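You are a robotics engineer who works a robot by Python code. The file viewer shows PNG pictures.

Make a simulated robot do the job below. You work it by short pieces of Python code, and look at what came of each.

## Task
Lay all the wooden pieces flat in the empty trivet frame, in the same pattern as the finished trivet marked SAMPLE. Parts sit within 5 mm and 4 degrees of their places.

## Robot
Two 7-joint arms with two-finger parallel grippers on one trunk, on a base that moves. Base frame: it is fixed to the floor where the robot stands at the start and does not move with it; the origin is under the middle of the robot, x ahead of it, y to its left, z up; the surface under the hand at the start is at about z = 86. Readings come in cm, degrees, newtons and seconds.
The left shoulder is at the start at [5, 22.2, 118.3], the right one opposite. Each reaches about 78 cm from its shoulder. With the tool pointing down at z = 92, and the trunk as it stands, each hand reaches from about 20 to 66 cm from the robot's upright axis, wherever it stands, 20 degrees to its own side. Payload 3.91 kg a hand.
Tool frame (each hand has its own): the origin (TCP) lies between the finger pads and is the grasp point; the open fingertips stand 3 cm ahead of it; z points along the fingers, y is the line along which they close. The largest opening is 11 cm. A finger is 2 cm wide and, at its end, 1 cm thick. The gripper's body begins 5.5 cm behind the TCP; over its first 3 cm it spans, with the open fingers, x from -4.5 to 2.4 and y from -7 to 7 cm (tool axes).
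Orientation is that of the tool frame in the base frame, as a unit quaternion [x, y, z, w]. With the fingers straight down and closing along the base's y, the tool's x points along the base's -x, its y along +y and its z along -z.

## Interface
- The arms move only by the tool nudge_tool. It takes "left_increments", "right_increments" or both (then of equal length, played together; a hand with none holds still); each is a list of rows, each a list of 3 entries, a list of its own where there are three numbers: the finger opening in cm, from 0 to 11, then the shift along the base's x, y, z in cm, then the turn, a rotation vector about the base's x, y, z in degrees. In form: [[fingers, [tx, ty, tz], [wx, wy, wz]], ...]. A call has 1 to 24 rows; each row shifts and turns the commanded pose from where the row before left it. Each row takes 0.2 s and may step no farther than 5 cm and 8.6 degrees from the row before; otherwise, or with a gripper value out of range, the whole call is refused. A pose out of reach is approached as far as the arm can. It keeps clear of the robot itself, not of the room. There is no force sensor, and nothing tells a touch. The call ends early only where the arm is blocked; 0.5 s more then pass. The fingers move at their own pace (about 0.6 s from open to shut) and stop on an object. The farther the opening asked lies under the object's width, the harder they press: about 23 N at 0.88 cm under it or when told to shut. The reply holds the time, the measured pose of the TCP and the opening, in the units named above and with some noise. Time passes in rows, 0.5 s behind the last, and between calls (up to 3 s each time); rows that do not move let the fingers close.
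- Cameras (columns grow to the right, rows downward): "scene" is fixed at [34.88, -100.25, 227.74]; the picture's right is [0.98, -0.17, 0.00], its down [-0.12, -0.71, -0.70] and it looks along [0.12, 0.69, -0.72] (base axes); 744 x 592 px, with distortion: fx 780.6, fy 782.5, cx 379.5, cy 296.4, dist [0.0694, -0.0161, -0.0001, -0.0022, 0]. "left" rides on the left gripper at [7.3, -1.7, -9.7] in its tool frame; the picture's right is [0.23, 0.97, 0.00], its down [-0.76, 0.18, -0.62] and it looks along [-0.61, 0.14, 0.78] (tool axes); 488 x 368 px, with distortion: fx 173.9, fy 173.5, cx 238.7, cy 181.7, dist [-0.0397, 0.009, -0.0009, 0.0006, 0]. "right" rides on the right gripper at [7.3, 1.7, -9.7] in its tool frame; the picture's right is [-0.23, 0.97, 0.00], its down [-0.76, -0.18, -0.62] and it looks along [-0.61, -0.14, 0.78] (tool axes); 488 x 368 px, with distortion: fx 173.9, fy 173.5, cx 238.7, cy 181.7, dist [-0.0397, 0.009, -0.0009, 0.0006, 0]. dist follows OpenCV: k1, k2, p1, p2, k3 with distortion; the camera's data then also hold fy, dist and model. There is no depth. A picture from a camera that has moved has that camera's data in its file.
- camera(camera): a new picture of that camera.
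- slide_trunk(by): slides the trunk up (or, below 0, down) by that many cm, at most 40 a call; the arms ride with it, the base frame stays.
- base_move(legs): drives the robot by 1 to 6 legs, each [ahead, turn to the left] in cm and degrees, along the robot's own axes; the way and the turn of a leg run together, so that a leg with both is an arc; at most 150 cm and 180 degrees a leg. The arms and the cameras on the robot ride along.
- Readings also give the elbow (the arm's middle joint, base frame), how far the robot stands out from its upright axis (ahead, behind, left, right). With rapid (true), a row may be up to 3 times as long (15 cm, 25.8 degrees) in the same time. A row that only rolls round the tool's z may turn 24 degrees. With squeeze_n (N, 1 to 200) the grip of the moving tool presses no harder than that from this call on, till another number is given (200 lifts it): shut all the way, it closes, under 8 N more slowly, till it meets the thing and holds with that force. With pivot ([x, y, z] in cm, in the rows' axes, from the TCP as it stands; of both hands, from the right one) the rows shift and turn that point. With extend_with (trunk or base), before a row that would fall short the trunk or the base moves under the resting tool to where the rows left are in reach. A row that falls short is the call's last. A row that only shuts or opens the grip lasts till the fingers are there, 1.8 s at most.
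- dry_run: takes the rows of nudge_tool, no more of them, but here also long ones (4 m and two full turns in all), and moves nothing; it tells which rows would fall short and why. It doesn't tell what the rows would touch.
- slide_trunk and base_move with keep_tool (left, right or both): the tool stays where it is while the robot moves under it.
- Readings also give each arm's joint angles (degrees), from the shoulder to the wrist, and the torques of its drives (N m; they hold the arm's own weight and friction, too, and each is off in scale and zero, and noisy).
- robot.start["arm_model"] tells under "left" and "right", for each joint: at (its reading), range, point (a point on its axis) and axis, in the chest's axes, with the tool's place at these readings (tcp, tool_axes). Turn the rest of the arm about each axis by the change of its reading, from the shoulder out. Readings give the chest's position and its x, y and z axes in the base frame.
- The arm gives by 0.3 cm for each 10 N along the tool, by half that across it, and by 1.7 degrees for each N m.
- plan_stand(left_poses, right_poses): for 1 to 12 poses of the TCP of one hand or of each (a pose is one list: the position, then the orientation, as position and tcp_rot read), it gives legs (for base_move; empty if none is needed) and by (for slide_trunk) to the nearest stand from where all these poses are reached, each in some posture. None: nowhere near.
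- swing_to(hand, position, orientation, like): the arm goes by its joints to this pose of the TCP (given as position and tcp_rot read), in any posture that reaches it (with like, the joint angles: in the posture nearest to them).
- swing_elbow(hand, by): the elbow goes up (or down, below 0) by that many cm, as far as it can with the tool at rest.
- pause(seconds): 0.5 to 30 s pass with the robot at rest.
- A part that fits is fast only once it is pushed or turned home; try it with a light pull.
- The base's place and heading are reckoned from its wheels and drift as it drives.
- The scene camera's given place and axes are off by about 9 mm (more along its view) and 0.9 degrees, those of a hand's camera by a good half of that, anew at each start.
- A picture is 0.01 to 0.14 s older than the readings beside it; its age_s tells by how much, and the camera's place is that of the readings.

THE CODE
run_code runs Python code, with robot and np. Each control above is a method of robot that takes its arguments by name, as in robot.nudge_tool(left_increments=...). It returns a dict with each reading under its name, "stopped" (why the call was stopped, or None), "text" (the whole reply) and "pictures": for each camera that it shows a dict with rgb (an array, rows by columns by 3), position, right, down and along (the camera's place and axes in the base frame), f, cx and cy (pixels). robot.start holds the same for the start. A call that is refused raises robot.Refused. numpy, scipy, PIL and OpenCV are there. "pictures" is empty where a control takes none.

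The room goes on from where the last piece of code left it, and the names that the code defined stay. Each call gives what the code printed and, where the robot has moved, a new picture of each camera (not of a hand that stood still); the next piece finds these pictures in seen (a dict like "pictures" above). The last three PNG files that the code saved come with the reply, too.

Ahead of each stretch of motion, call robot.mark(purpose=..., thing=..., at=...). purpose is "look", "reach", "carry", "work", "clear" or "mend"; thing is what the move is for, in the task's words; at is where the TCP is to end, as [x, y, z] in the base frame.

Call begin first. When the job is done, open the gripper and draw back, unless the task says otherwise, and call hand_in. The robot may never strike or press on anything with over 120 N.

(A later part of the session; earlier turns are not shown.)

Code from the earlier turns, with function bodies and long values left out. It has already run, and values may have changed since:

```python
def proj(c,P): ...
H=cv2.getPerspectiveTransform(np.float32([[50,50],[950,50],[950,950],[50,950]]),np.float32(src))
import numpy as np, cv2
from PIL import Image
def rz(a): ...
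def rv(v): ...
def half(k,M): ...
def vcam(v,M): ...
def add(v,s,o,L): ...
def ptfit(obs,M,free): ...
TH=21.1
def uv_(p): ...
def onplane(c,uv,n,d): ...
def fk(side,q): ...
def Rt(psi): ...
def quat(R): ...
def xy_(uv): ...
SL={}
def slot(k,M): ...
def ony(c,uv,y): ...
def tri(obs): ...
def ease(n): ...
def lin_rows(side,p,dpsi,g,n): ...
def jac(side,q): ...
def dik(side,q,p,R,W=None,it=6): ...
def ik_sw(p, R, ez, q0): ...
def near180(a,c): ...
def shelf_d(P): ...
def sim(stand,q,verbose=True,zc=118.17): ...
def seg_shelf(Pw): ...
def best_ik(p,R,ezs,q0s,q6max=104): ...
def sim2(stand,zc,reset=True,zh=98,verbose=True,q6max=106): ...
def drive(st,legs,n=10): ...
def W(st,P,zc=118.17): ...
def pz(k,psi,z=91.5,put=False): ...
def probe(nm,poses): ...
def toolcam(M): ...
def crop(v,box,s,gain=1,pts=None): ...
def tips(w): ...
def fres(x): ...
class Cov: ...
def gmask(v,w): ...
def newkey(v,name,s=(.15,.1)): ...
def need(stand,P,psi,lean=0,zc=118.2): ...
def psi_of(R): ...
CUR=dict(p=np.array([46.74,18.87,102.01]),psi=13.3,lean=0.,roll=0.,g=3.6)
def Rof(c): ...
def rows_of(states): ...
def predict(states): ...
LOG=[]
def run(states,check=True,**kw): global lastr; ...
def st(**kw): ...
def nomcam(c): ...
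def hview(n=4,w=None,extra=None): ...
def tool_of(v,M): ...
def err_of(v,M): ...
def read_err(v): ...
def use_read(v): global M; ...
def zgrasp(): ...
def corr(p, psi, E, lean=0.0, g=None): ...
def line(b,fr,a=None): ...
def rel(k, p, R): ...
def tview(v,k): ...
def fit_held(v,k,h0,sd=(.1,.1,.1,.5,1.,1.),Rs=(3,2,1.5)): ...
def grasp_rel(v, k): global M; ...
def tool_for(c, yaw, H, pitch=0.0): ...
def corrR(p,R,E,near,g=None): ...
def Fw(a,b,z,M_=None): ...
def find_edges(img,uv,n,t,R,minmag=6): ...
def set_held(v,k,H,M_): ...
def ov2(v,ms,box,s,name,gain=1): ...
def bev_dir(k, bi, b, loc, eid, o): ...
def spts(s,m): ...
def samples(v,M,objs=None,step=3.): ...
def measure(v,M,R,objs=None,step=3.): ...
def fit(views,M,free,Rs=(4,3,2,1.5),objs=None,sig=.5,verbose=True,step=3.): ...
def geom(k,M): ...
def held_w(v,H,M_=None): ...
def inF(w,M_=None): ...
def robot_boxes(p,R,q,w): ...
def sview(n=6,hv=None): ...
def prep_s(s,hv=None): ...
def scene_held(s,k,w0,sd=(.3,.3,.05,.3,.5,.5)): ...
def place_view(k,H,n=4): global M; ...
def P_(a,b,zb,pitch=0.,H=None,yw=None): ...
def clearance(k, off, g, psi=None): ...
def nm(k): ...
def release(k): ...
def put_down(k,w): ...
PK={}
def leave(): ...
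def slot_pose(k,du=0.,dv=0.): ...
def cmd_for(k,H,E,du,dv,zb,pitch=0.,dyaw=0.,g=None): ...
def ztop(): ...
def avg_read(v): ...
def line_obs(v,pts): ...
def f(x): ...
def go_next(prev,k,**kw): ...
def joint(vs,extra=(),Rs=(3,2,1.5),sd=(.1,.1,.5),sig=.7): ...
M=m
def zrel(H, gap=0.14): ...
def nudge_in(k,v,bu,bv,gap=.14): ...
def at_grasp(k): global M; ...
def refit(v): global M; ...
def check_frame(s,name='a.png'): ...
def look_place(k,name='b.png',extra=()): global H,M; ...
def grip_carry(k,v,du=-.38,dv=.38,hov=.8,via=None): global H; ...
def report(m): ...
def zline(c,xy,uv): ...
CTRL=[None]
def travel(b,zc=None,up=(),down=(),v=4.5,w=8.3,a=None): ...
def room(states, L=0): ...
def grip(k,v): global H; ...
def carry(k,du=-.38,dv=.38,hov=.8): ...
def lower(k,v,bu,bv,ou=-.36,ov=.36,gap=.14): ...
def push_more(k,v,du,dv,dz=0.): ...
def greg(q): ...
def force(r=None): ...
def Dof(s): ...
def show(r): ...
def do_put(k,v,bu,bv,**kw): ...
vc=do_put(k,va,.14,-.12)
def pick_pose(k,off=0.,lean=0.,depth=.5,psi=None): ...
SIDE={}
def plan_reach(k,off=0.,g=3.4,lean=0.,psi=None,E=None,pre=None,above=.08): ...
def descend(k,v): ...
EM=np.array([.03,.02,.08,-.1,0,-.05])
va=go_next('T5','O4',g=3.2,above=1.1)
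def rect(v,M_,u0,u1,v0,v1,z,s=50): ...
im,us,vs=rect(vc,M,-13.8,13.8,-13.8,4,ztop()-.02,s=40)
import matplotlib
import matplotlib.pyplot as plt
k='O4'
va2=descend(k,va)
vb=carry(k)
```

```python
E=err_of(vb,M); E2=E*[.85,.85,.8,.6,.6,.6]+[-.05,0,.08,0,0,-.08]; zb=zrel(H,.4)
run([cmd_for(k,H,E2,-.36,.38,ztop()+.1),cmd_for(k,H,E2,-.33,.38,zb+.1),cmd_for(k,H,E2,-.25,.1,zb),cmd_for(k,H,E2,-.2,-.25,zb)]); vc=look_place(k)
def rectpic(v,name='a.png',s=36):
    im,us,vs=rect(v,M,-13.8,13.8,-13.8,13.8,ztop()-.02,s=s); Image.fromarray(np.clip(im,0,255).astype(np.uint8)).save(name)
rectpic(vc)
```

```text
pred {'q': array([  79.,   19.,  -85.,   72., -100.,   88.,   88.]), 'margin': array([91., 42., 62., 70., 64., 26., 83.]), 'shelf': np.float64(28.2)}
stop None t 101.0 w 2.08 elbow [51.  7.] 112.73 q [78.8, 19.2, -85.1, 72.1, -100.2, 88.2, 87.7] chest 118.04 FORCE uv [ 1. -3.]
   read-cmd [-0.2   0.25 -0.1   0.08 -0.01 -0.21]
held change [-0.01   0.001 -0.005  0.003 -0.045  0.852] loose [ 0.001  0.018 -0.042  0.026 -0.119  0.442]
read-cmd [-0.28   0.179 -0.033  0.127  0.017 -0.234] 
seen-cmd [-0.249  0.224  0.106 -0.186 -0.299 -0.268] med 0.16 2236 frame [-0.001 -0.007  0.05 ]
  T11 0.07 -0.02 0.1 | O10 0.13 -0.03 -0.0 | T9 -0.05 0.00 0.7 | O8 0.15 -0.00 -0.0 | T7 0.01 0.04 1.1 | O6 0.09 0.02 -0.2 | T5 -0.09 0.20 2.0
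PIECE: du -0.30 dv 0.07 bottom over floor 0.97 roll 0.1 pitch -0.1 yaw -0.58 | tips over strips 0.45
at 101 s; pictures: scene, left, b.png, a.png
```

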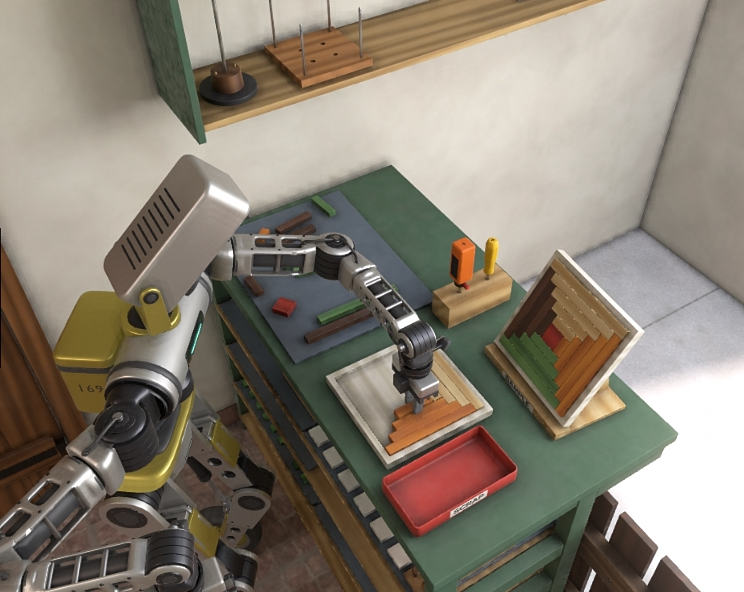

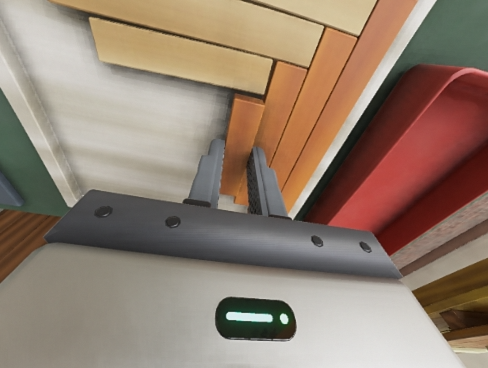

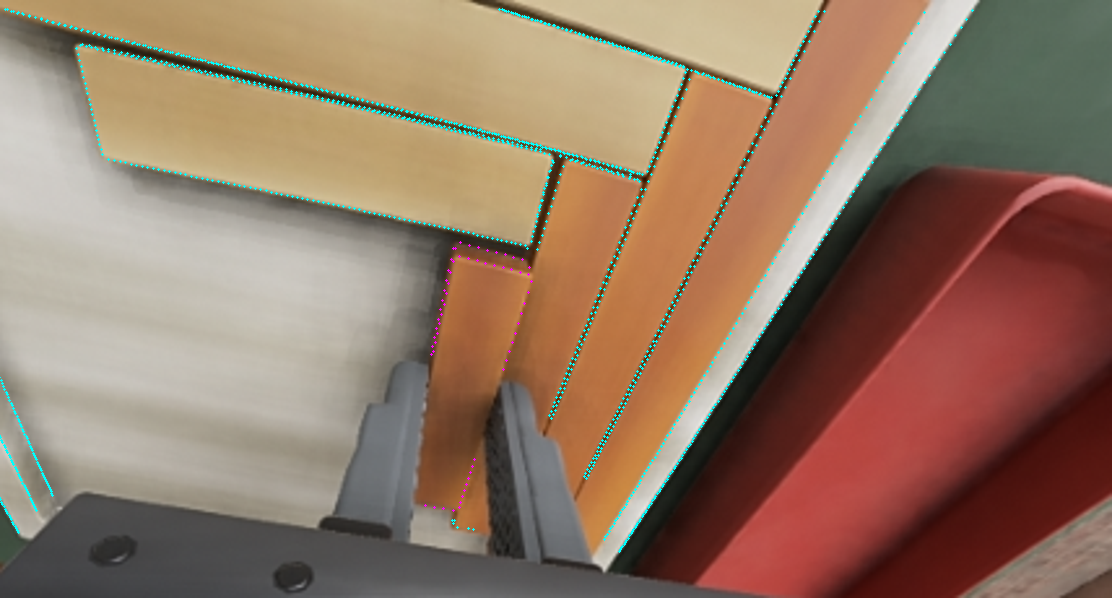

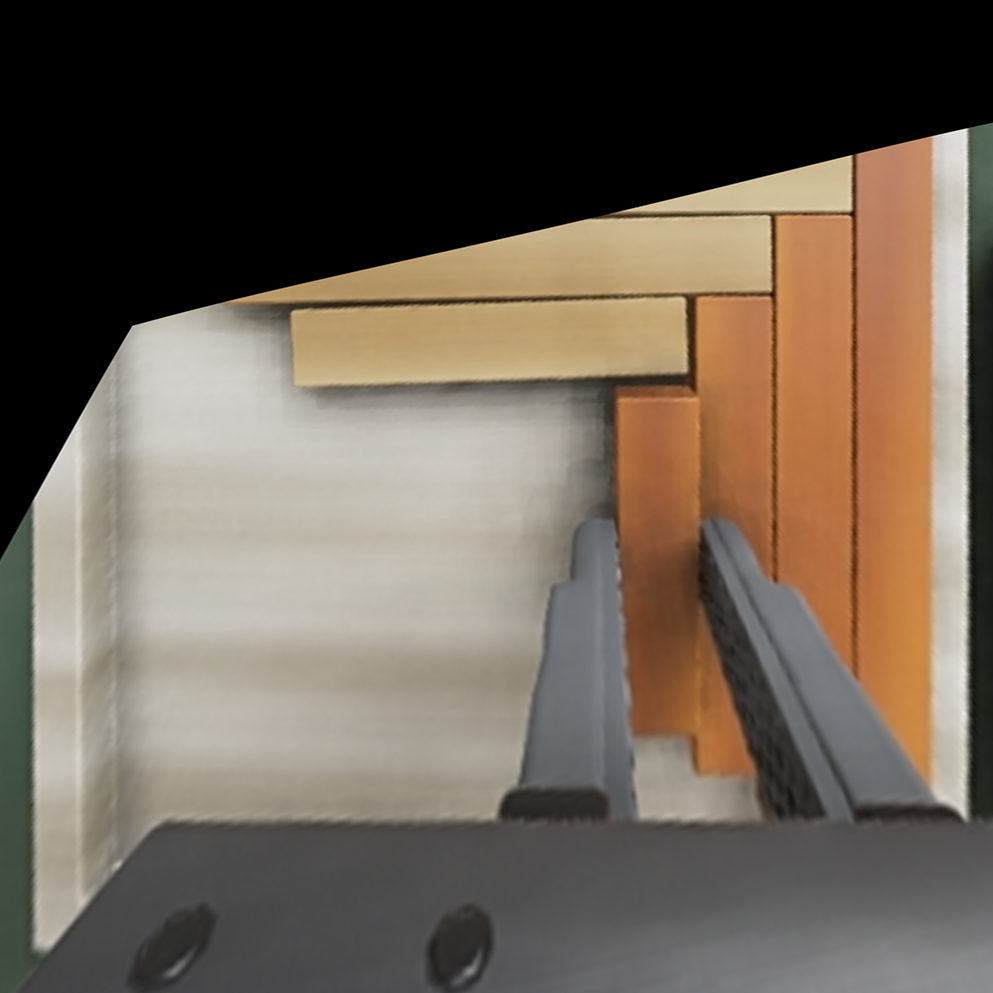

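```python
ims=[np.clip(rect(v,M,-2,9,-13.8,-3,ztop()-.02,s=62)[0],0,255).astype(np.uint8) for v in(vb,vc)]
Image.fromarray(np.hstack(ims)).save('a.png')
Image.fromarray(np.hstack([crop(v['scene'],(380,365,500,470),6) for v in(vb,vc)])).save('b.png')
for v in(vb,vc):
    im,us,vs=rect(v,M,2.5,4.5,-13.8,-4.5,ztop()-.02,s=50); g=im.mean((0,2))
    for c in(-7.7,-9.9):
        i=np.abs(vs-c)<.3; base=np.interp(vs[i],vs[i][[-1,0]],g[i][[-1,0]]); d=np.maximum(base-g[i],0)/base; print('line %.3f width %.3f'%((d*vs[i]).sum()/d.sum(),d.sum()/50),end='; ')
    for c in(-12.1,-13.3):
        i=np.abs(vs-c)<.4; d=np.linalg.norm(np.gradient(im.mean(0),axis=0),axis=1)[i]**2; print('edge %.3f'%((d*vs[i]).sum()/d.sum()),end='; ')
    print()
for c,r,e in LOG[-12:]: print(c['g'],r['left_joint torques'],(greg(r['left_joint angles'])@[1.2,1.2,.6]).round(1)[0],force(r))
```

```text
line -7.750 width 0.122; line -9.983 width 0.084; edge -12.108; edge -13.116; 
line -7.717 width 0.066; line -9.942 width 0.076; edge -12.093; edge -13.085; 
1.1876430897974564 [15.47, -0.21, 5.23, 0.65, -0.58, -1.28, 0.22] 11.9 [ 2.6 -5.7]
2.937643089797456 [14.68, 0.82, 4.18, 1.24, -0.15, 0.0, -0.04] 11.8 [ 0.4 -0.1]
3.6 [7.98, 4.24, 2.44, -1.02, 0.06, -0.02, -0.11] 6.9 [ 0.3 -0.5]
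1.1876430897974564 [8.11, 5.24, 2.57, -0.89, 0.02, 0.12, -0.11] 6.8 [-0.4 -0.3]
1.1876430897974564 [15.93, 0.14, 4.55, 0.57, -0.08, -0.01, -0.11] 12.1 [ 0.2 -0.1]
1.1876430897974564 [16.64, 0.47, 4.65, -0.03, -0.76, -0.87, -0.18] 12.3 [ 4.  -3.1]
2.937643089797456 [14.41, 0.2, 3.77, 1.32, 0.09, -0.18, -0.09] 12.3 [-0.4 -1.1]
3.2 [-1.42, 4.14, 4.94, -0.27, -0.13, 0.01, 0.0] 0.5 [0.2 0.3]
3.2 [-1.0, 4.17, 4.67, -0.48, -0.09, -0.05, -0.02] 0.7 [0.4 0.1]
1.1876430897974564 [-0.67, 4.03, 4.6, -0.72, 0.01, 0.03, -0.09] 0.7 [-0.1 -0.3]
1.1876430897974564 [15.14, 0.16, 4.94, 0.94, -0.1, 0.01, -0.1] 11.6 [ 0.2 -0.1]
1.1876430897974564 [15.99, 0.08, 5.8, 1.03, -0.24, -0.65, 0.13] 11.7 [ 1. -3.]
at 101 s; pictures: a.png, b.png
```

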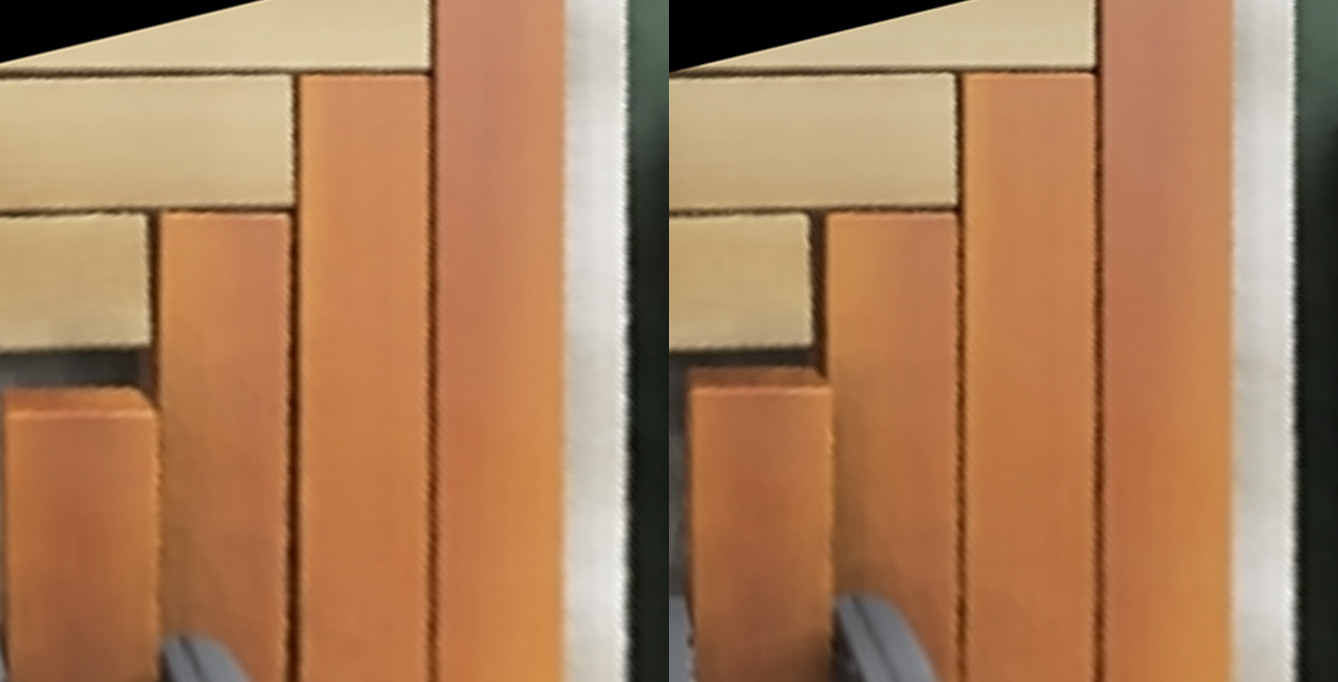

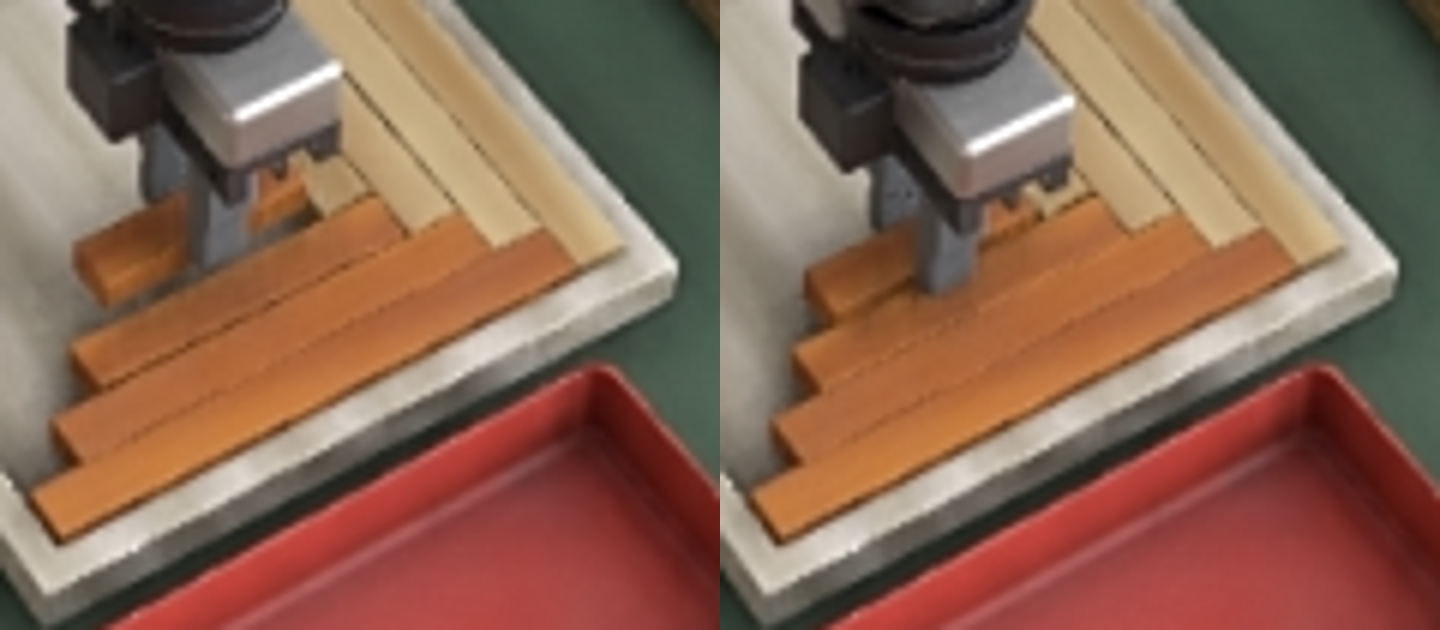

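```python
def steps(k,L):
    a=dict(CUR); out=[]
    for d in L: a=dict(a,p=a['p']+rz(M['F'][2])@np.array(d,float)); out.append(a)
    run(out,check=False); return look_place(k)
vd=steps(k,[(.2,.18,-.22),(.25,0,-.03)]); rectpic(vd)
```

```text
stop None t 101.8 w 2.08 elbow [51.  7.] 112.73 q [78.7, 19.2, -85.1, 71.3, -100.1, 87.9, 86.9] chest 118.04 FORCE uv [ 1.5 -2.1]
   read-cmd [-0.27 -0.07  0.23 -0.03 -0.03 -0.09]
held change [-0.024  0.002 -0.001  0.003 -0.03   1.118] loose [-0.033  0.046  0.014  0.06  -0.478  0.421]
read-cmd [-0.23  -0.083  0.125  0.024 -0.044 -0.082] 
seen-cmd [-0.227  0.028  0.206 -0.399 -0.391  0.073] med 0.15 2136 frame [0.001 0.012 0.041]
  T11 0.06 -0.02 -0.1 | O10 0.12 -0.04 -0.0 | T9 -0.03 -0.02 0.3 | O8 0.10 -0.02 -0.0 | T7 0.06 0.02 0.4 | O6 0.11 -0.01 -0.1 | T5 -0.01 0.16 1.2
PIECE: du 0.08 dv 0.03 bottom over floor 0.82 roll 0.3 pitch -0.1 yaw -0.55 | tips over strips 0.30
at 102 s; pictures: scene, left, b.png, a.png
```

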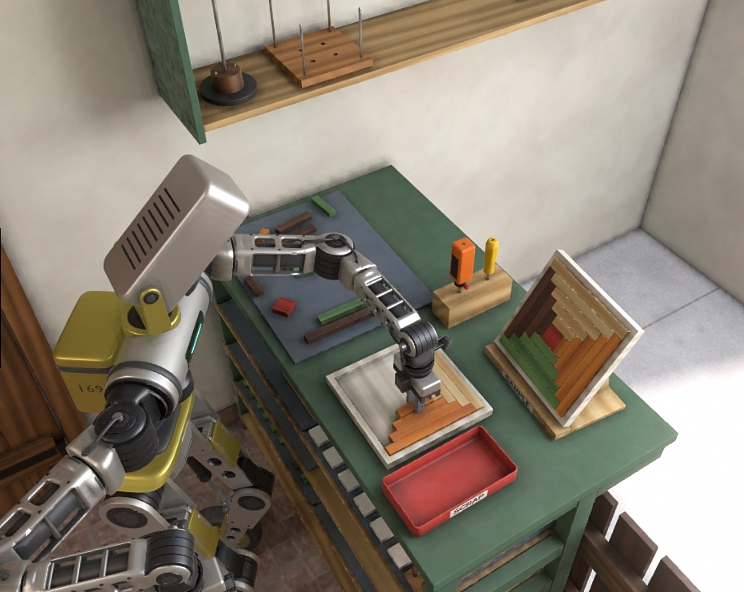

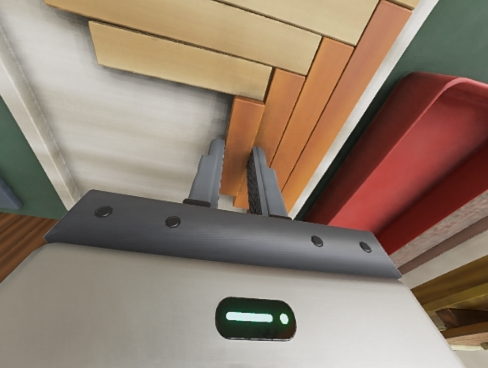

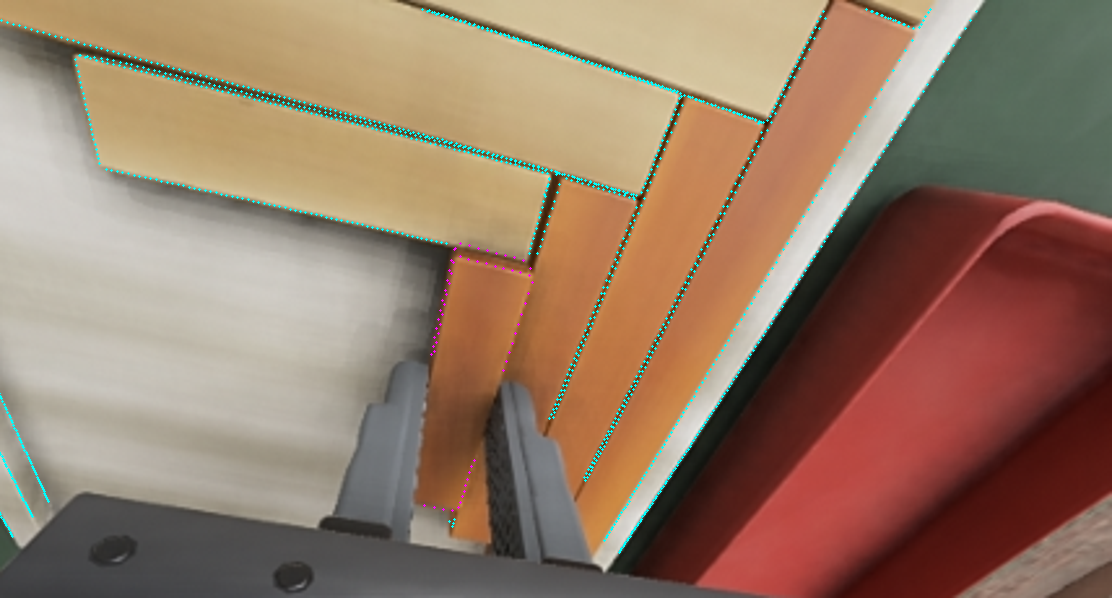

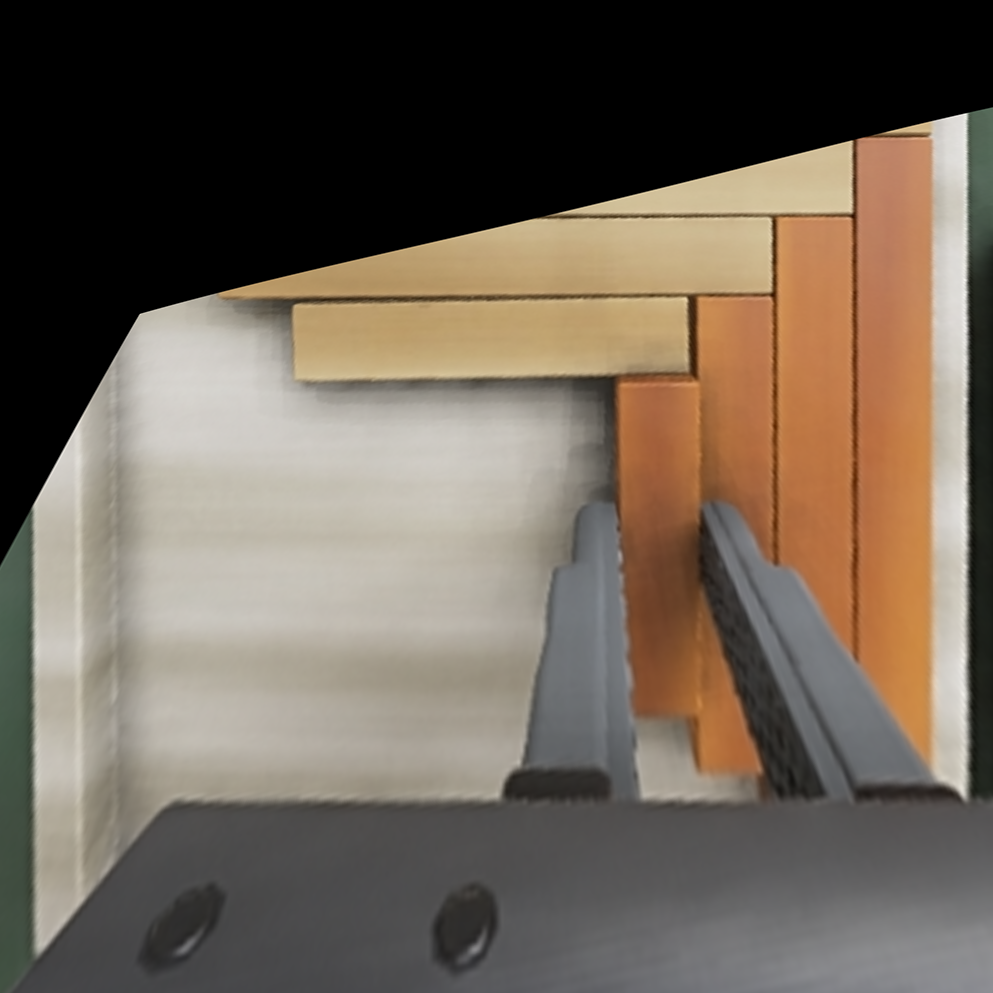

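```python
put_down(k,held_w(vd,H)); EM=np.array([-.12,.1,.1,-.05,-.1,-.05])
for off,lean in((0,0),(1,0),(1,-5)):
    sts=plan_reach('T3',off=off,lean=lean,pre=leave()); print(off,lean,[Dof(s) for s in sts[-2:]],predict(sts),room(sts),len(sts))
sts=plan_reach('T3',off=.8,pre=leave()); print(robot.dry_run(left_increments=rows_of(sts[:24]))['text'])
```

```text
T3 finger clearance [(6.16, 'O2'), (8.19, 'B7')]
0 0 [40.7, 40.8] {'q': array([  78.,  142., -107.,  100.,  -85.,   65.,  -34.]), 'margin': array([89.,  3., 40.,  6., 64., 24., 82.]), 'shelf': np.float64(8.9)} [16.2 15.8 14.7  2.3] 23
T3 finger clearance [(5.17, 'O2'), (7.21, 'B7')]
1 0 [40.7, 40.9] {'q': array([  78.,  140., -106.,  100.,  -85.,   65.,  -32.]), 'margin': array([89.,  5., 41.,  7., 64., 24., 82.]), 'shelf': np.float64(8.8)} [16.1 15.7 14.7  2.7] 23
T3 finger clearance [(5.17, 'O2'), (7.21, 'B7')]
1 -5 [41.0, 41.1] {'q': array([  76.,  137., -106.,   99.,  -86.,   68.,  -29.]), 'margin': array([89.,  8., 41., 10., 64., 24., 82.]), 'shelf': np.float64(8.5)} [15.9 15.5 14.7  3. ] 23
T3 finger clearance [(5.37, 'O2'), (7.4, 'B7')]
every row is in reach
at 102 s; pictures: scene
```

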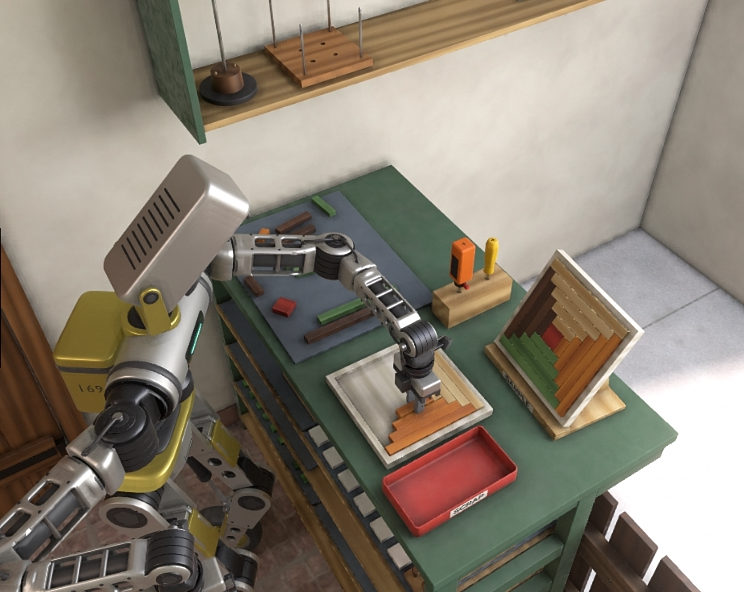

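```python
CTRL[0]=(55,22)
va=go_next('O4','T3',off=.9,g=3.6)
```

```text
T3 finger clearance [(5.28, 'O2'), (7.28, 'B7')]
23 {'q': array([  79.,  141., -106.,  100.,  -85.,   65.,  -33.]), 'margin': array([89.,  5., 41., 15., 64., 24., 84.]), 'shelf': np.float64(8.7)}
stop None t 102.3 w 2.97 elbow [51.  7.] 112.73 q [78.8, 19.1, -85.0, 70.9, -100.2, 87.8, 86.7] chest 118.04 FORCE uv [0.3 0.1]
   read-cmd [ 0.05 -0.    0.11 -0.14 -0.05 -0.09]
stop None t 107.0 w 3.59 elbow [18. 46.] 121.73 q [78.8, 140.9, -106.4, 99.5, -84.7, 65.7, -33.0] chest 118.2 FORCE uv [0.2 0.4]
   read-cmd [-0.12 -0.07  0.34 -0.16  0.02  0.06]
read-cmd [-0.178 -0.03   0.332 -0.171  0.004  0.008] seen-cmd [-0.171 -0.03   0.345 -0.162 -0.019 -0.091] 
| to grasp (tool axes) [ 0.045 -0.142  0.325] [ 0.116  0.074 -0.041]
scene: frame moved [ 0.006 -0.005 -0.03 ]
  T11 0.04 0.00 0.3 | O10 0.17 -0.00 0.3 | T9 -0.02 -0.03 0.3 | O8 0.12 0.05 0.2 | T7 0.00 -0.01 0.1 | O6 0.13 -0.12 -0.2 | T5 0.05 0.13 0.8 | O4 0.13 0.06 -0.5
at 107 s; pictures: scene, left, a.png
```

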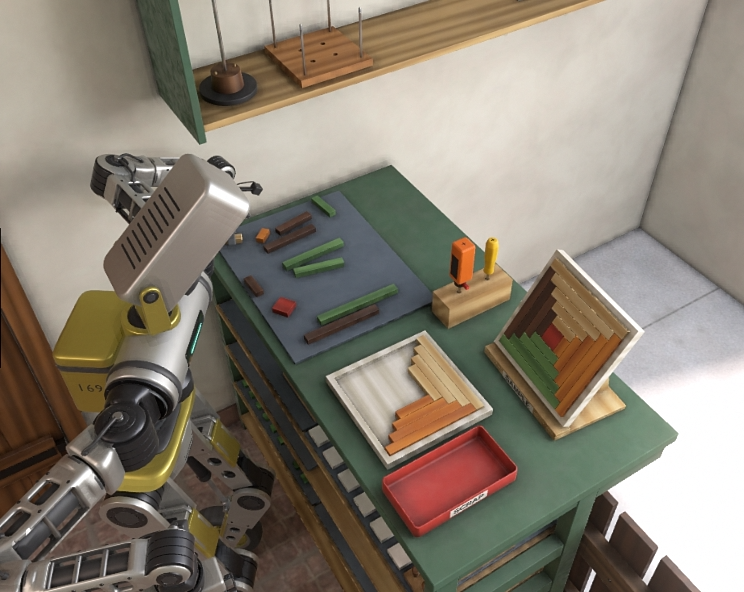

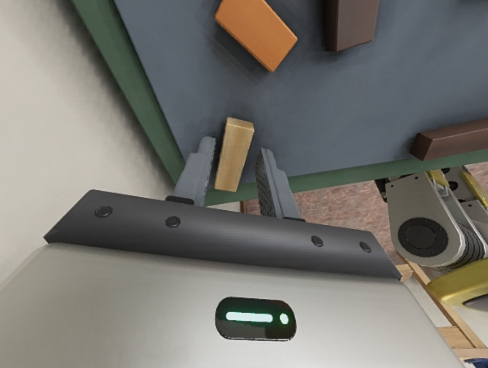

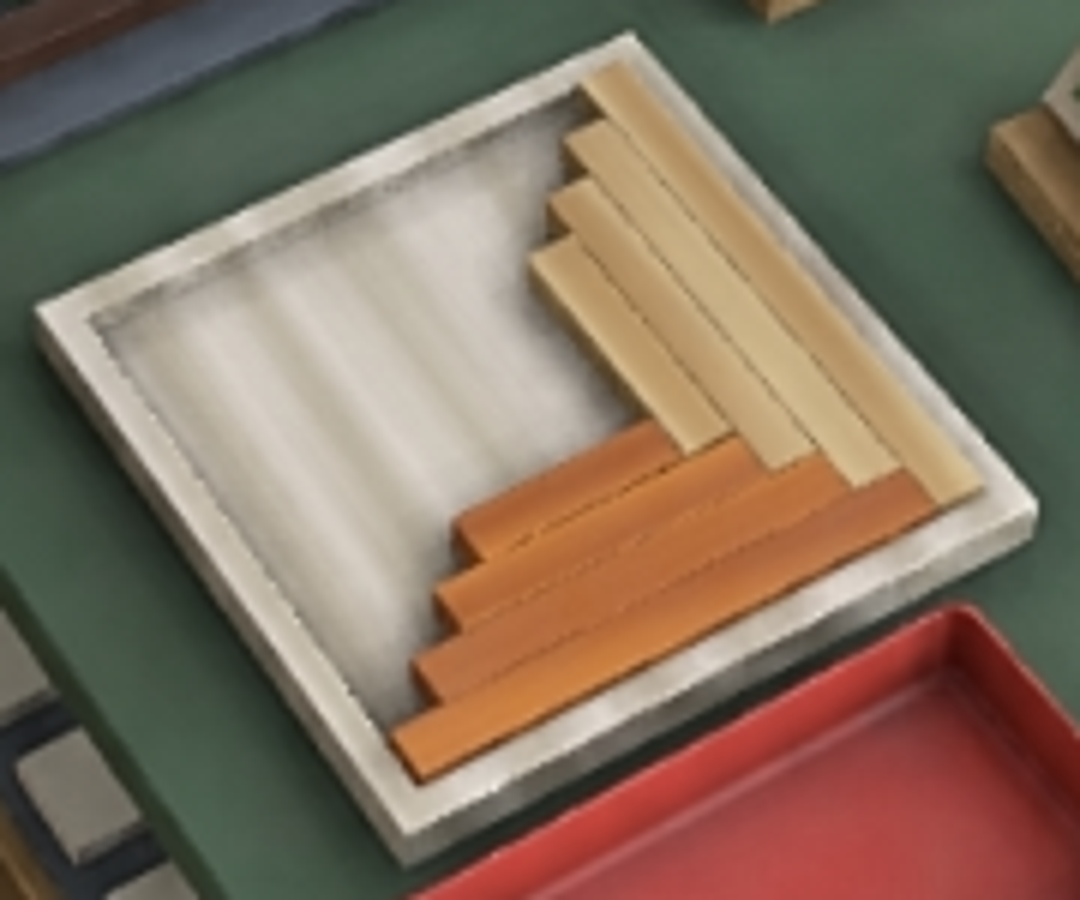

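```python
def lower(k,v,bu,bv,ou=-.38,ov=.38,gap=.16):
    E=err_of(v,M); E2=E*[.85,.85,.8,.6,.6,.6]+[-.08,.02,.06,0,0,-.08]; E1=(E+E2)/2; zb=zrel(H,gap); print('drop',round(zb-M['Fd'][3],2))
    mid=(ou*.7,bv) if SL[k][2]==90 else (bu,ov*.7)
    sts=[cmd_for(k,H,E1,ou,ov,ztop()+.1),cmd_for(k,H,E1,ou,ov,zb+.15),cmd_for(k,H,E2,*mid,zb),cmd_for(k,H,E2,bu,bv,zb)]
    run(sts); return look_place(k)
k='T3'; EF=np.array([-.02,-.05,.12,-.15,-.35,.08])
vc=do_put(k,va,.1,-.06)
```

```text
stop None t 107.7 w 2.08 elbow [18. 46.] 121.69 q [79.1, 140.5, -107.1, 99.1, -84.9, 65.2, -33.0] chest 118.2 FORCE uv [ 0.2 -0.1]
   read-cmd [-0.04 -0.21  0.16 -0.16  0.02  0.06]
in tool [-0.916  0.031  3.162  0.068  0.125 -0.079] depth 0.61
room [16.6 15.1 15.6  2.6]
pred {'q': array([ 80.,  27., -84.,  76., -99.,  89.,  -6.]), 'margin': array([ 90.,   5.,  41.,  16.,  65.,  24., 139.]), 'shelf': np.float64(8.5)}
stop None t 112.0 w 2.08 elbow [53. 11.] 113.54 q [79.8, 26.7, -84.4, 75.7, -98.7, 88.9, -6.6] chest 118.15 FORCE uv [-0.6 -0.4]
   read-cmd [ 0.01 -0.13 -0.08 -0.2   0.11 -0.15]
held change [ 0.033  0.013 -0.008 -0.002 -0.108 -0.778] loose [ 0.029  0.021 -0.005 -0.022 -1.44  -0.703]
read-cmd [-0.026 -0.102 -0.018 -0.245  0.069 -0.164] 
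seen-cmd [-0.05  -0.185  0.089 -0.229 -0.033  0.01 ] med 0.22 2829 frame [ 0.002 -0.004 -0.006]
  T11 0.07 -0.02 -0.0 | O10 -0.03 -0.02 -0.0 | T9 0.05 -0.01 0.2 | O8 0.07 -0.02 -0.1 | T7 0.06 0.03 0.2 | O6 0.08 -0.04 0.1 | T5 0.08 0.13 0.6 | O4 0.05 0.02 0.1
PIECE: du -0.49 dv 0.24 bottom over floor 2.33 roll 0.3 pitch -0.2 yaw 0.71 | tips over strips 1.70
Traceback (most recent call last):
  File "code72", line 8, in <module>
    vc=do_put(k,va,.1,-.06)
  File "code63", line 4, in do_put
    assert np.abs(vb['dev'][:2]-[-.38,.38]).max()<.5 and fit.med<.3 and abs(vb['slip'][4])<1.2 and abs(vb['slip'][2])<.25
           ^^^^^^^^^^^^^^^^^^^^^^^^^^^^^^^^^^^^^^^^^^^^^^^^^^^^^^^^^^^^^^^^^^^^^^^^^^^^^^^^^^^^^^^^^^^^^^^^^^^^^^^^^^^^^^
AssertionError
at 112 s; pictures: scene, left, b.png
```

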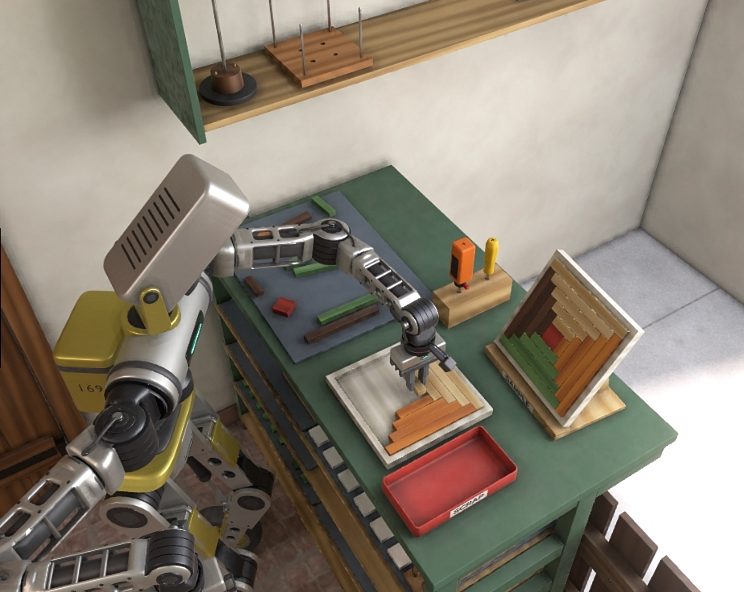

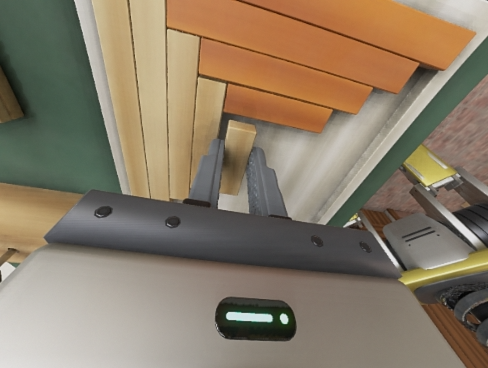

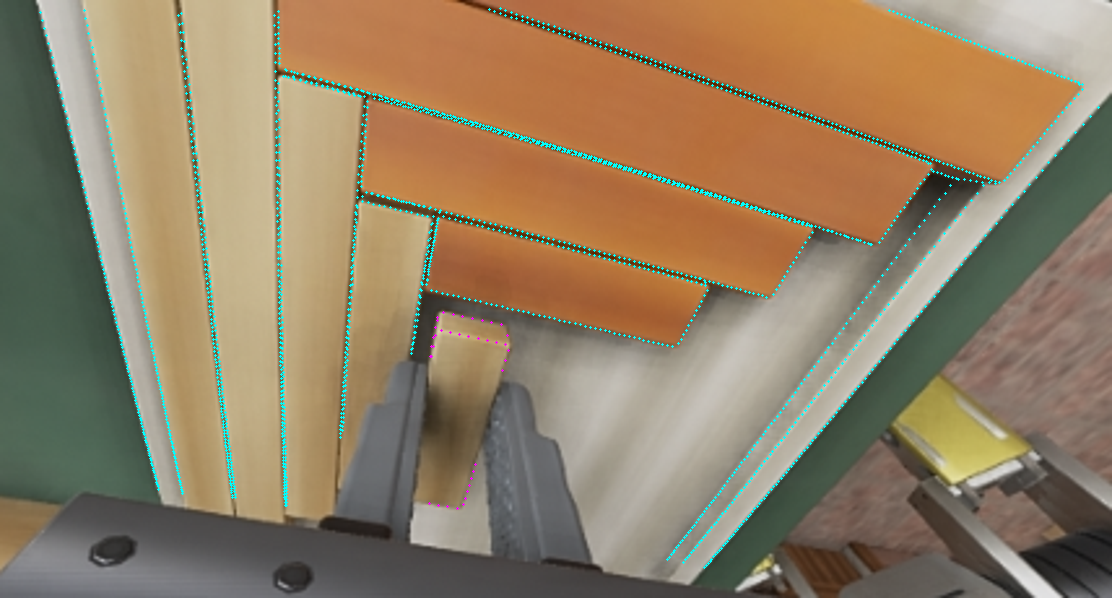

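```python
_fh=fit_held
def fit_held(v,k,h0,sd=(.1,.1,.1,.5,1.,1.),Rs=(3,2,1.5)):
    h0=np.array(h0); sd=list(sd)
    if sd[2]<.1: h0[5]=.2; sd[5]=.12 if int(k[1:])<6 else .5
    return _fh(v,k,h0,sd,Rs)
def do_put(k,v,bu,bv,**kw):
    grip(k,v); vb=carry(k); CTRL[0]=None
    assert np.abs(vb['dev'][:2]-[-.38,.38]).max()<.5 and fit.med<.3 and abs(np.radians(vb['slip'][4]))*half(k,M)[0]<.2 and abs(vb['slip'][2])<.25
    return lower(k,vb,bu,bv,**kw)
H[5]=.2
vc=lower(k,vb,.1,-.06)
```

```text
drop 0.78
pred {'q': array([  79.,   25.,  -85.,   73., -100.,   87.,   -8.]), 'margin': array([ 91.,  48.,  62.,  69.,  64.,  27., 164.]), 'shelf': np.float64(26.7)}
stop None t 113.2 w 2.08 elbow [52. 11.] 112.96 q [78.6, 25.6, -84.8, 72.7, -99.4, 87.4, -7.8] chest 118.15 FORCE uv [-0.1 -0.1]
   read-cmd [ 0.03  0.15  0.1  -0.15  0.24  0.14]
held change [-0.012  0.001 -0.003 -0.001 -0.068  0.257] loose [-0.014  0.029  0.032  0.035 -1.649 -0.169]
read-cmd [-0.037  0.046  0.099 -0.189  0.168  0.049] 
seen-cmd [-0.168  0.016  0.151 -0.179 -0.101  0.186] med 0.2 2717 frame [0.011 0.006 0.013]
  T11 0.06 -0.03 0.0 | O10 -0.04 -0.01 -0.1 | T9 0.02 -0.02 0.2 | O8 0.02 -0.00 -0.0 | T7 0.03 0.04 0.0 | O6 0.02 -0.04 0.1 | T5 0.01 0.15 0.6 | O4 -0.01 -0.02 -0.2
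PIECE: du 0.02 dv 0.04 bottom over floor 0.89 roll 0.2 pitch 0.0 yaw 0.13 | tips over strips 0.28
at 113 s; pictures: scene, left, b.png
```

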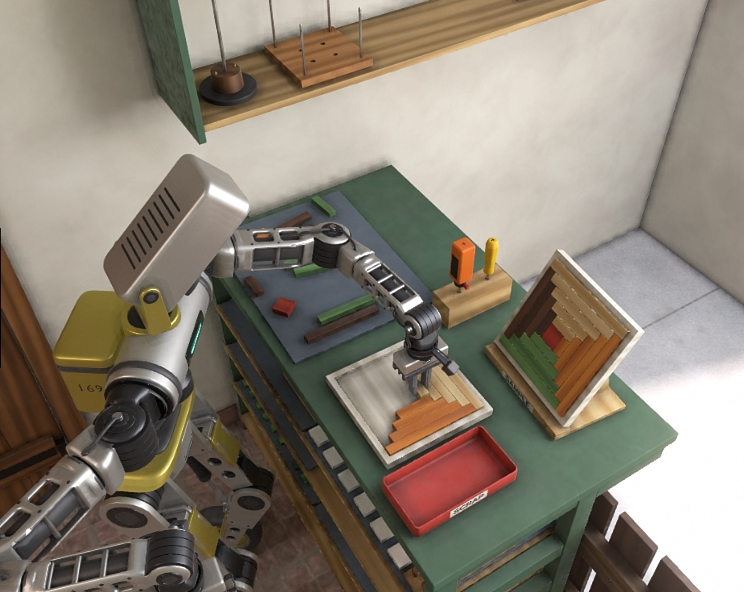

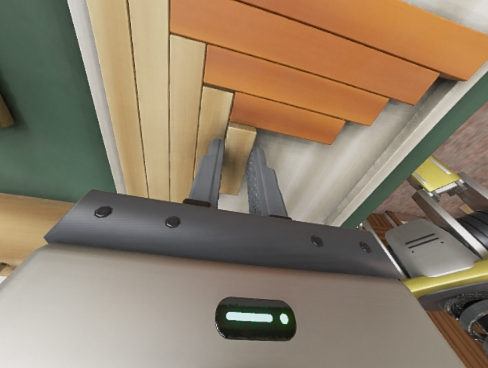

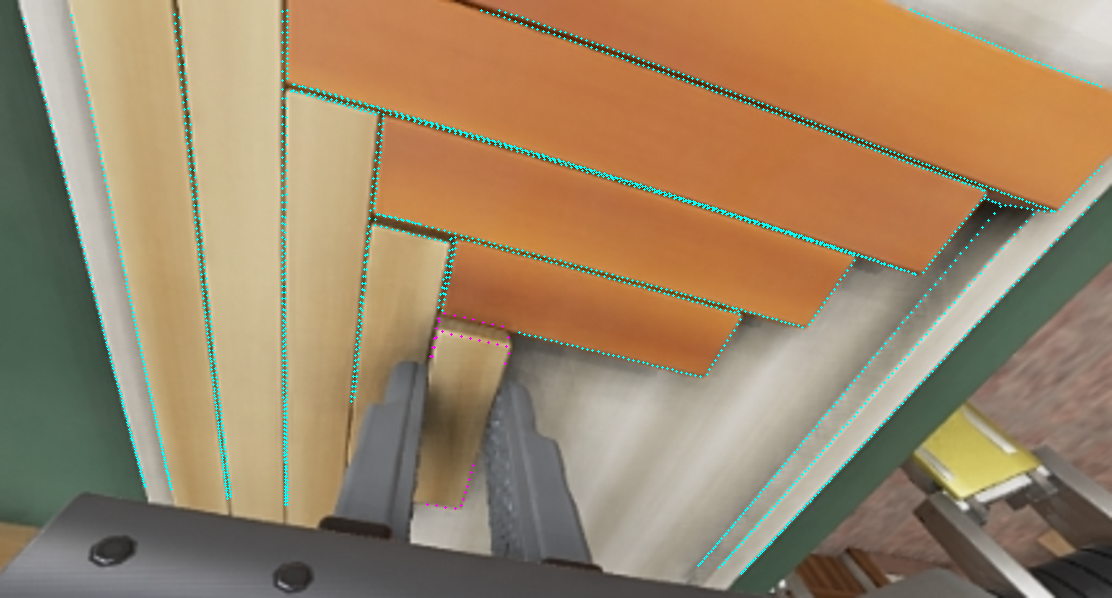

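```python
put_down(k,held_w(vc,H))
TIPS=[vc['tips']]
def leave():
    g=CUR['g']+1.75; dz=TIPS[0]-.15 if TIPS[0]>.25 else 0; a=st(g=g,p=CUR['p']-[0,0,dz])
    return ([dict(a,g=CUR['g'])] if dz else [])+[a,dict(a,p=a['p']+[0,0,.7]),dict(a,p=a['p']+[0,0,2.0])]
def go_next(prev,k,**kw):
    pre=leave(); n=len(pre)-2; sts=plan_reach(k,pre=pre,**kw); pr=predict(sts); rm=room(sts); print(len(sts),pr,rm)
    assert pr['shelf']>7.8 and pr['margin'].min()>0 and len(sts)-n<=24 and rm.min()>2
    robot.mark(purpose='clear',thing=nm(prev),at=[float(x) for x in pre[-1]['p']])
    run(sts[:n],check=False)
    robot.mark(purpose='reach',thing=nm(k),at=[float(x) for x in pick_pose(k,PK[k]['off'],PK[k]['lean'],psi=PK[k]['psi'])[0]])
    run(sts[n:],check=False)
    v=at_grasp(k); s=sview(6,v); check_frame(s); return v
CTRL[0]=(57,20); EM=np.array([-.15,.05,.17,-.1,-.1,-.05])
va=go_next('T3','O2',g=3.5)
```

```text
O2 finger clearance [(1.39, 'B7'), (1.58, 'B5')]
23 {'q': array([  74.,  127., -103.,   94.,  -82.,   64.,   41.]), 'margin': array([ 90.,  18.,  44.,  23.,  64.,  25., 129.]), 'shelf': np.float64(8.4)} [12.3 13.  14.4  3.2]
stop None t 113.8 w 2.95 elbow [52. 10.] 112.93 q [78.5, 25.5, -84.9, 72.7, -99.6, 87.1, -7.8] chest 118.16 FORCE uv [ 0.1 -0. ]
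   read-cmd [ 0.01 -0.02  0.01 -0.28  0.05 -0.02]
stop None t 118.4 w 3.49 elbow [25. 47.] 122.3 q [75.1, 126.6, -103.3, 93.8, -81.9, 64.2, 41.1] chest 118.34 FORCE uv [0.2 0.3]
   read-cmd [ 0.27 -0.07 -0.08 -0.2  -0.16  0.11]
read-cmd [ 0.225 -0.085 -0.034 -0.147 -0.263 -0.015] seen-cmd [ 0.232 -0.135 -0.036 -0.09  -0.321 -0.053] 
| to grasp (tool axes) [-0.01  -0.426 -0.128] [ 0.193 -0.11  -0.003]
scene: frame moved [-0.006 -0.007 -0.035]
  T11 0.04 -0.01 0.3 | O10 0.04 0.00 0.3 | T9 -0.02 -0.02 0.2 | O8 0.08 0.06 0.1 | T7 -0.00 0.00 -0.1 | O6 0.08 -0.01 0.4 | T5 -0.00 0.12 0.6 | O4 0.06 -0.01 -0.3 | T3 -0.10 -0.03 0.2
at 118 s; pictures: scene, left, a.png
```

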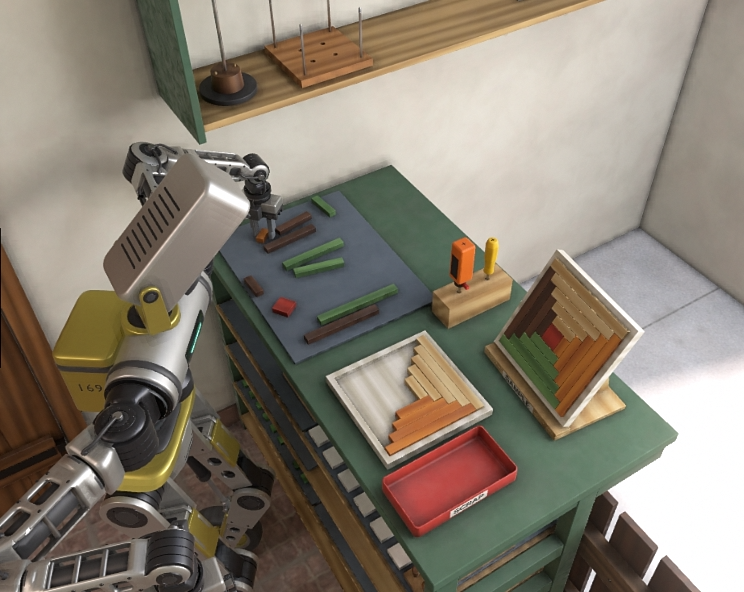

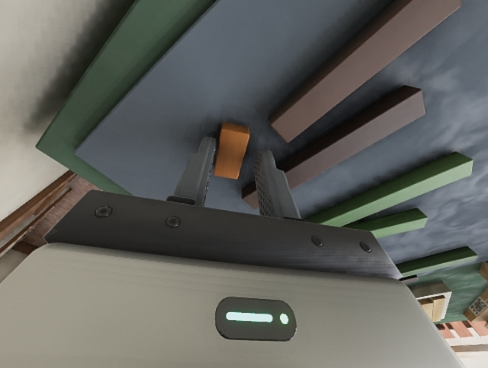

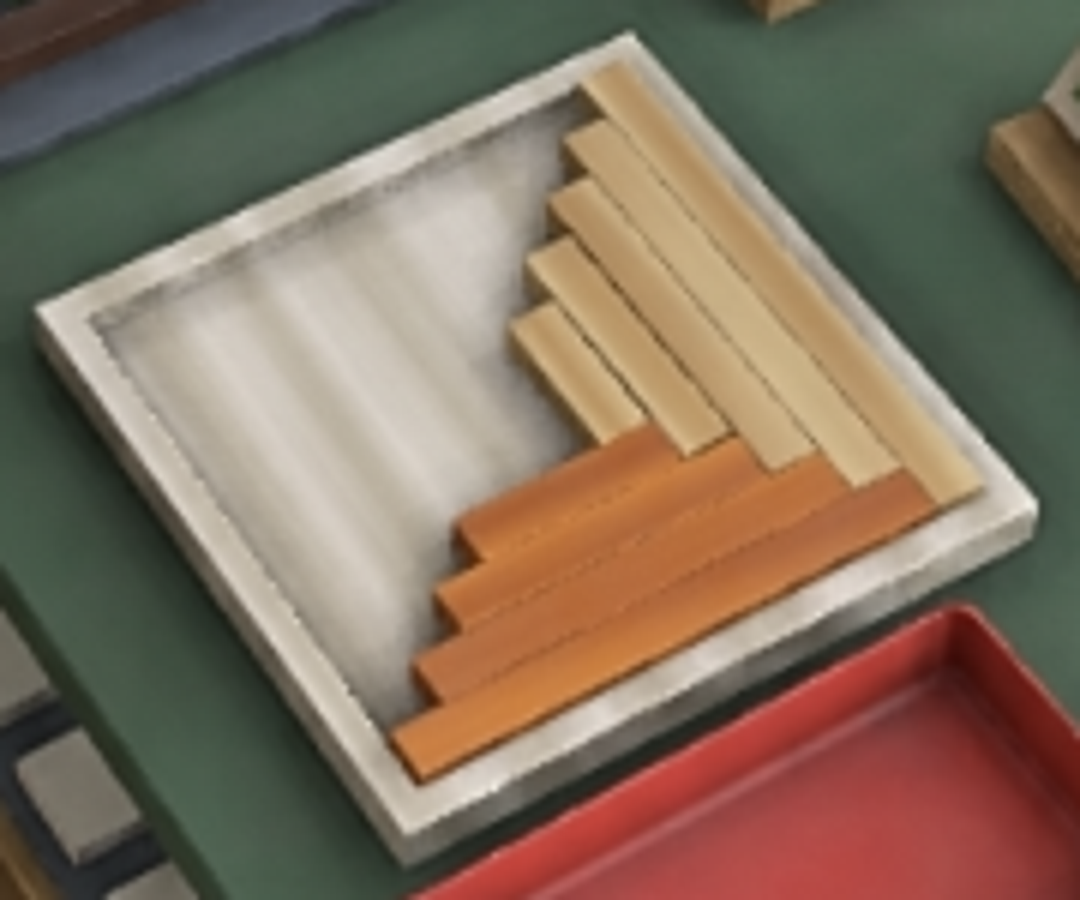

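```python
k='O2'; EF=np.array([0,-.08,.12,-.15,-.25,.05]); CTRL[0]=(55,20)
vc=do_put(k,va,.12,-.1)
```

```text
stop None t 119.2 w 2.05 elbow [25. 47.] 122.01 q [75.0, 127.3, -103.3, 93.8, -81.7, 64.3, 40.3] chest 118.33 FORCE uv [-0.6  0.3]
   read-cmd [ 0.41  0.01  0.01 -0.2  -0.16  0.11]
in tool [-0.073  0.029  3.269  0.193 -0.072 -0.039] depth 0.51
room [14.8 15.1 16.1  2.9]
pred {'q': array([  78.,   25.,  -82.,   80., -101.,   91.,   89.]), 'margin': array([92., 18., 45., 18., 63., 23., 74.]), 'shelf': np.float64(7.8)}
stop None t 123.6 w 2.05 elbow [52. 10.] 112.41 q [77.5, 25.2, -81.9, 80.9, -101.6, 90.9, 89.5] chest 118.2 FORCE uv [ 0.3 -0.1]
   read-cmd [-0.16 -0.03 -0.19 -0.06 -0.16 -0.27]
held change [-0.003  0.008 -0.005  0.005 -0.017  0.254] loose [ 0.016  0.012 -0.084  0.016  1.772  0.143]
read-cmd [-0.221 -0.039 -0.211 -0.047 -0.212 -0.314] 
seen-cmd [-0.222  0.043 -0.132 -0.09  -0.291 -0.234] med 0.17 2675 frame [-0.018  0.017  0.007]
  T11 0.07 -0.05 0.1 | O10 0.04 -0.04 -0.0 | T9 -0.04 -0.07 0.2 | O8 0.05 -0.04 -0.1 | T7 0.07 -0.05 -0.2 | O6 0.06 -0.07 -0.0 | T5 0.00 0.07 0.6 | O4 0.13 -0.07 -0.0 | T3 -0.10 -0.10 0.0
PIECE: du -0.53 dv 0.55 bottom over floor 2.10 roll -0.0 pitch 0.0 yaw -0.54 | tips over strips 1.59
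drop 0.67
pred {'q': array([  77.,   23.,  -82.,   76., -102.,   89.,   88.]), 'margin': array([93., 46., 65., 65., 62., 24., 83.]), 'shelf': np.float64(27.4)}
stop None t 124.8 w 2.05 elbow [52. 10.] 111.96 q [76.5, 23.3, -82.5, 76.6, -102.2, 89.6, 88.0] chest 118.2 FORCE uv [ 3.3 -3.3]
   read-cmd [-0.18  0.13  0.14  0.17  0.42  0.03]
held change [ 0.013  0.003 -0.004  0.    -0.032  0.255] loose [ 0.049  0.003 -0.082 -0.004 -0.326  0.229]
read-cmd [-0.21   0.073  0.14   0.207  0.35  -0.044] 
seen-cmd [-0.258  0.042  0.018  0.257  0.227  0.052] med 0.22 2534 frame [-0.004  0.009  0.015]
  T11 0.07 -0.06 0.0 | O10 0.03 -0.05 -0.0 | T9 -0.05 -0.08 0.5 | O8 0.04 -0.06 -0.1 | T7 0.05 -0.08 -0.2 | O6 0.06 -0.10 -0.1 | T5 0.01 0.02 0.2 | O4 0.17 -0.10 -0.1 | T3 0.08 -0.16 0.3
PIECE: du 0.13 dv -0.10 bottom over floor 0.74 roll -0.4 pitch -0.3 yaw 0.26 | tips over strips 0.22
at 125 s; pictures: scene, left, b.png
```

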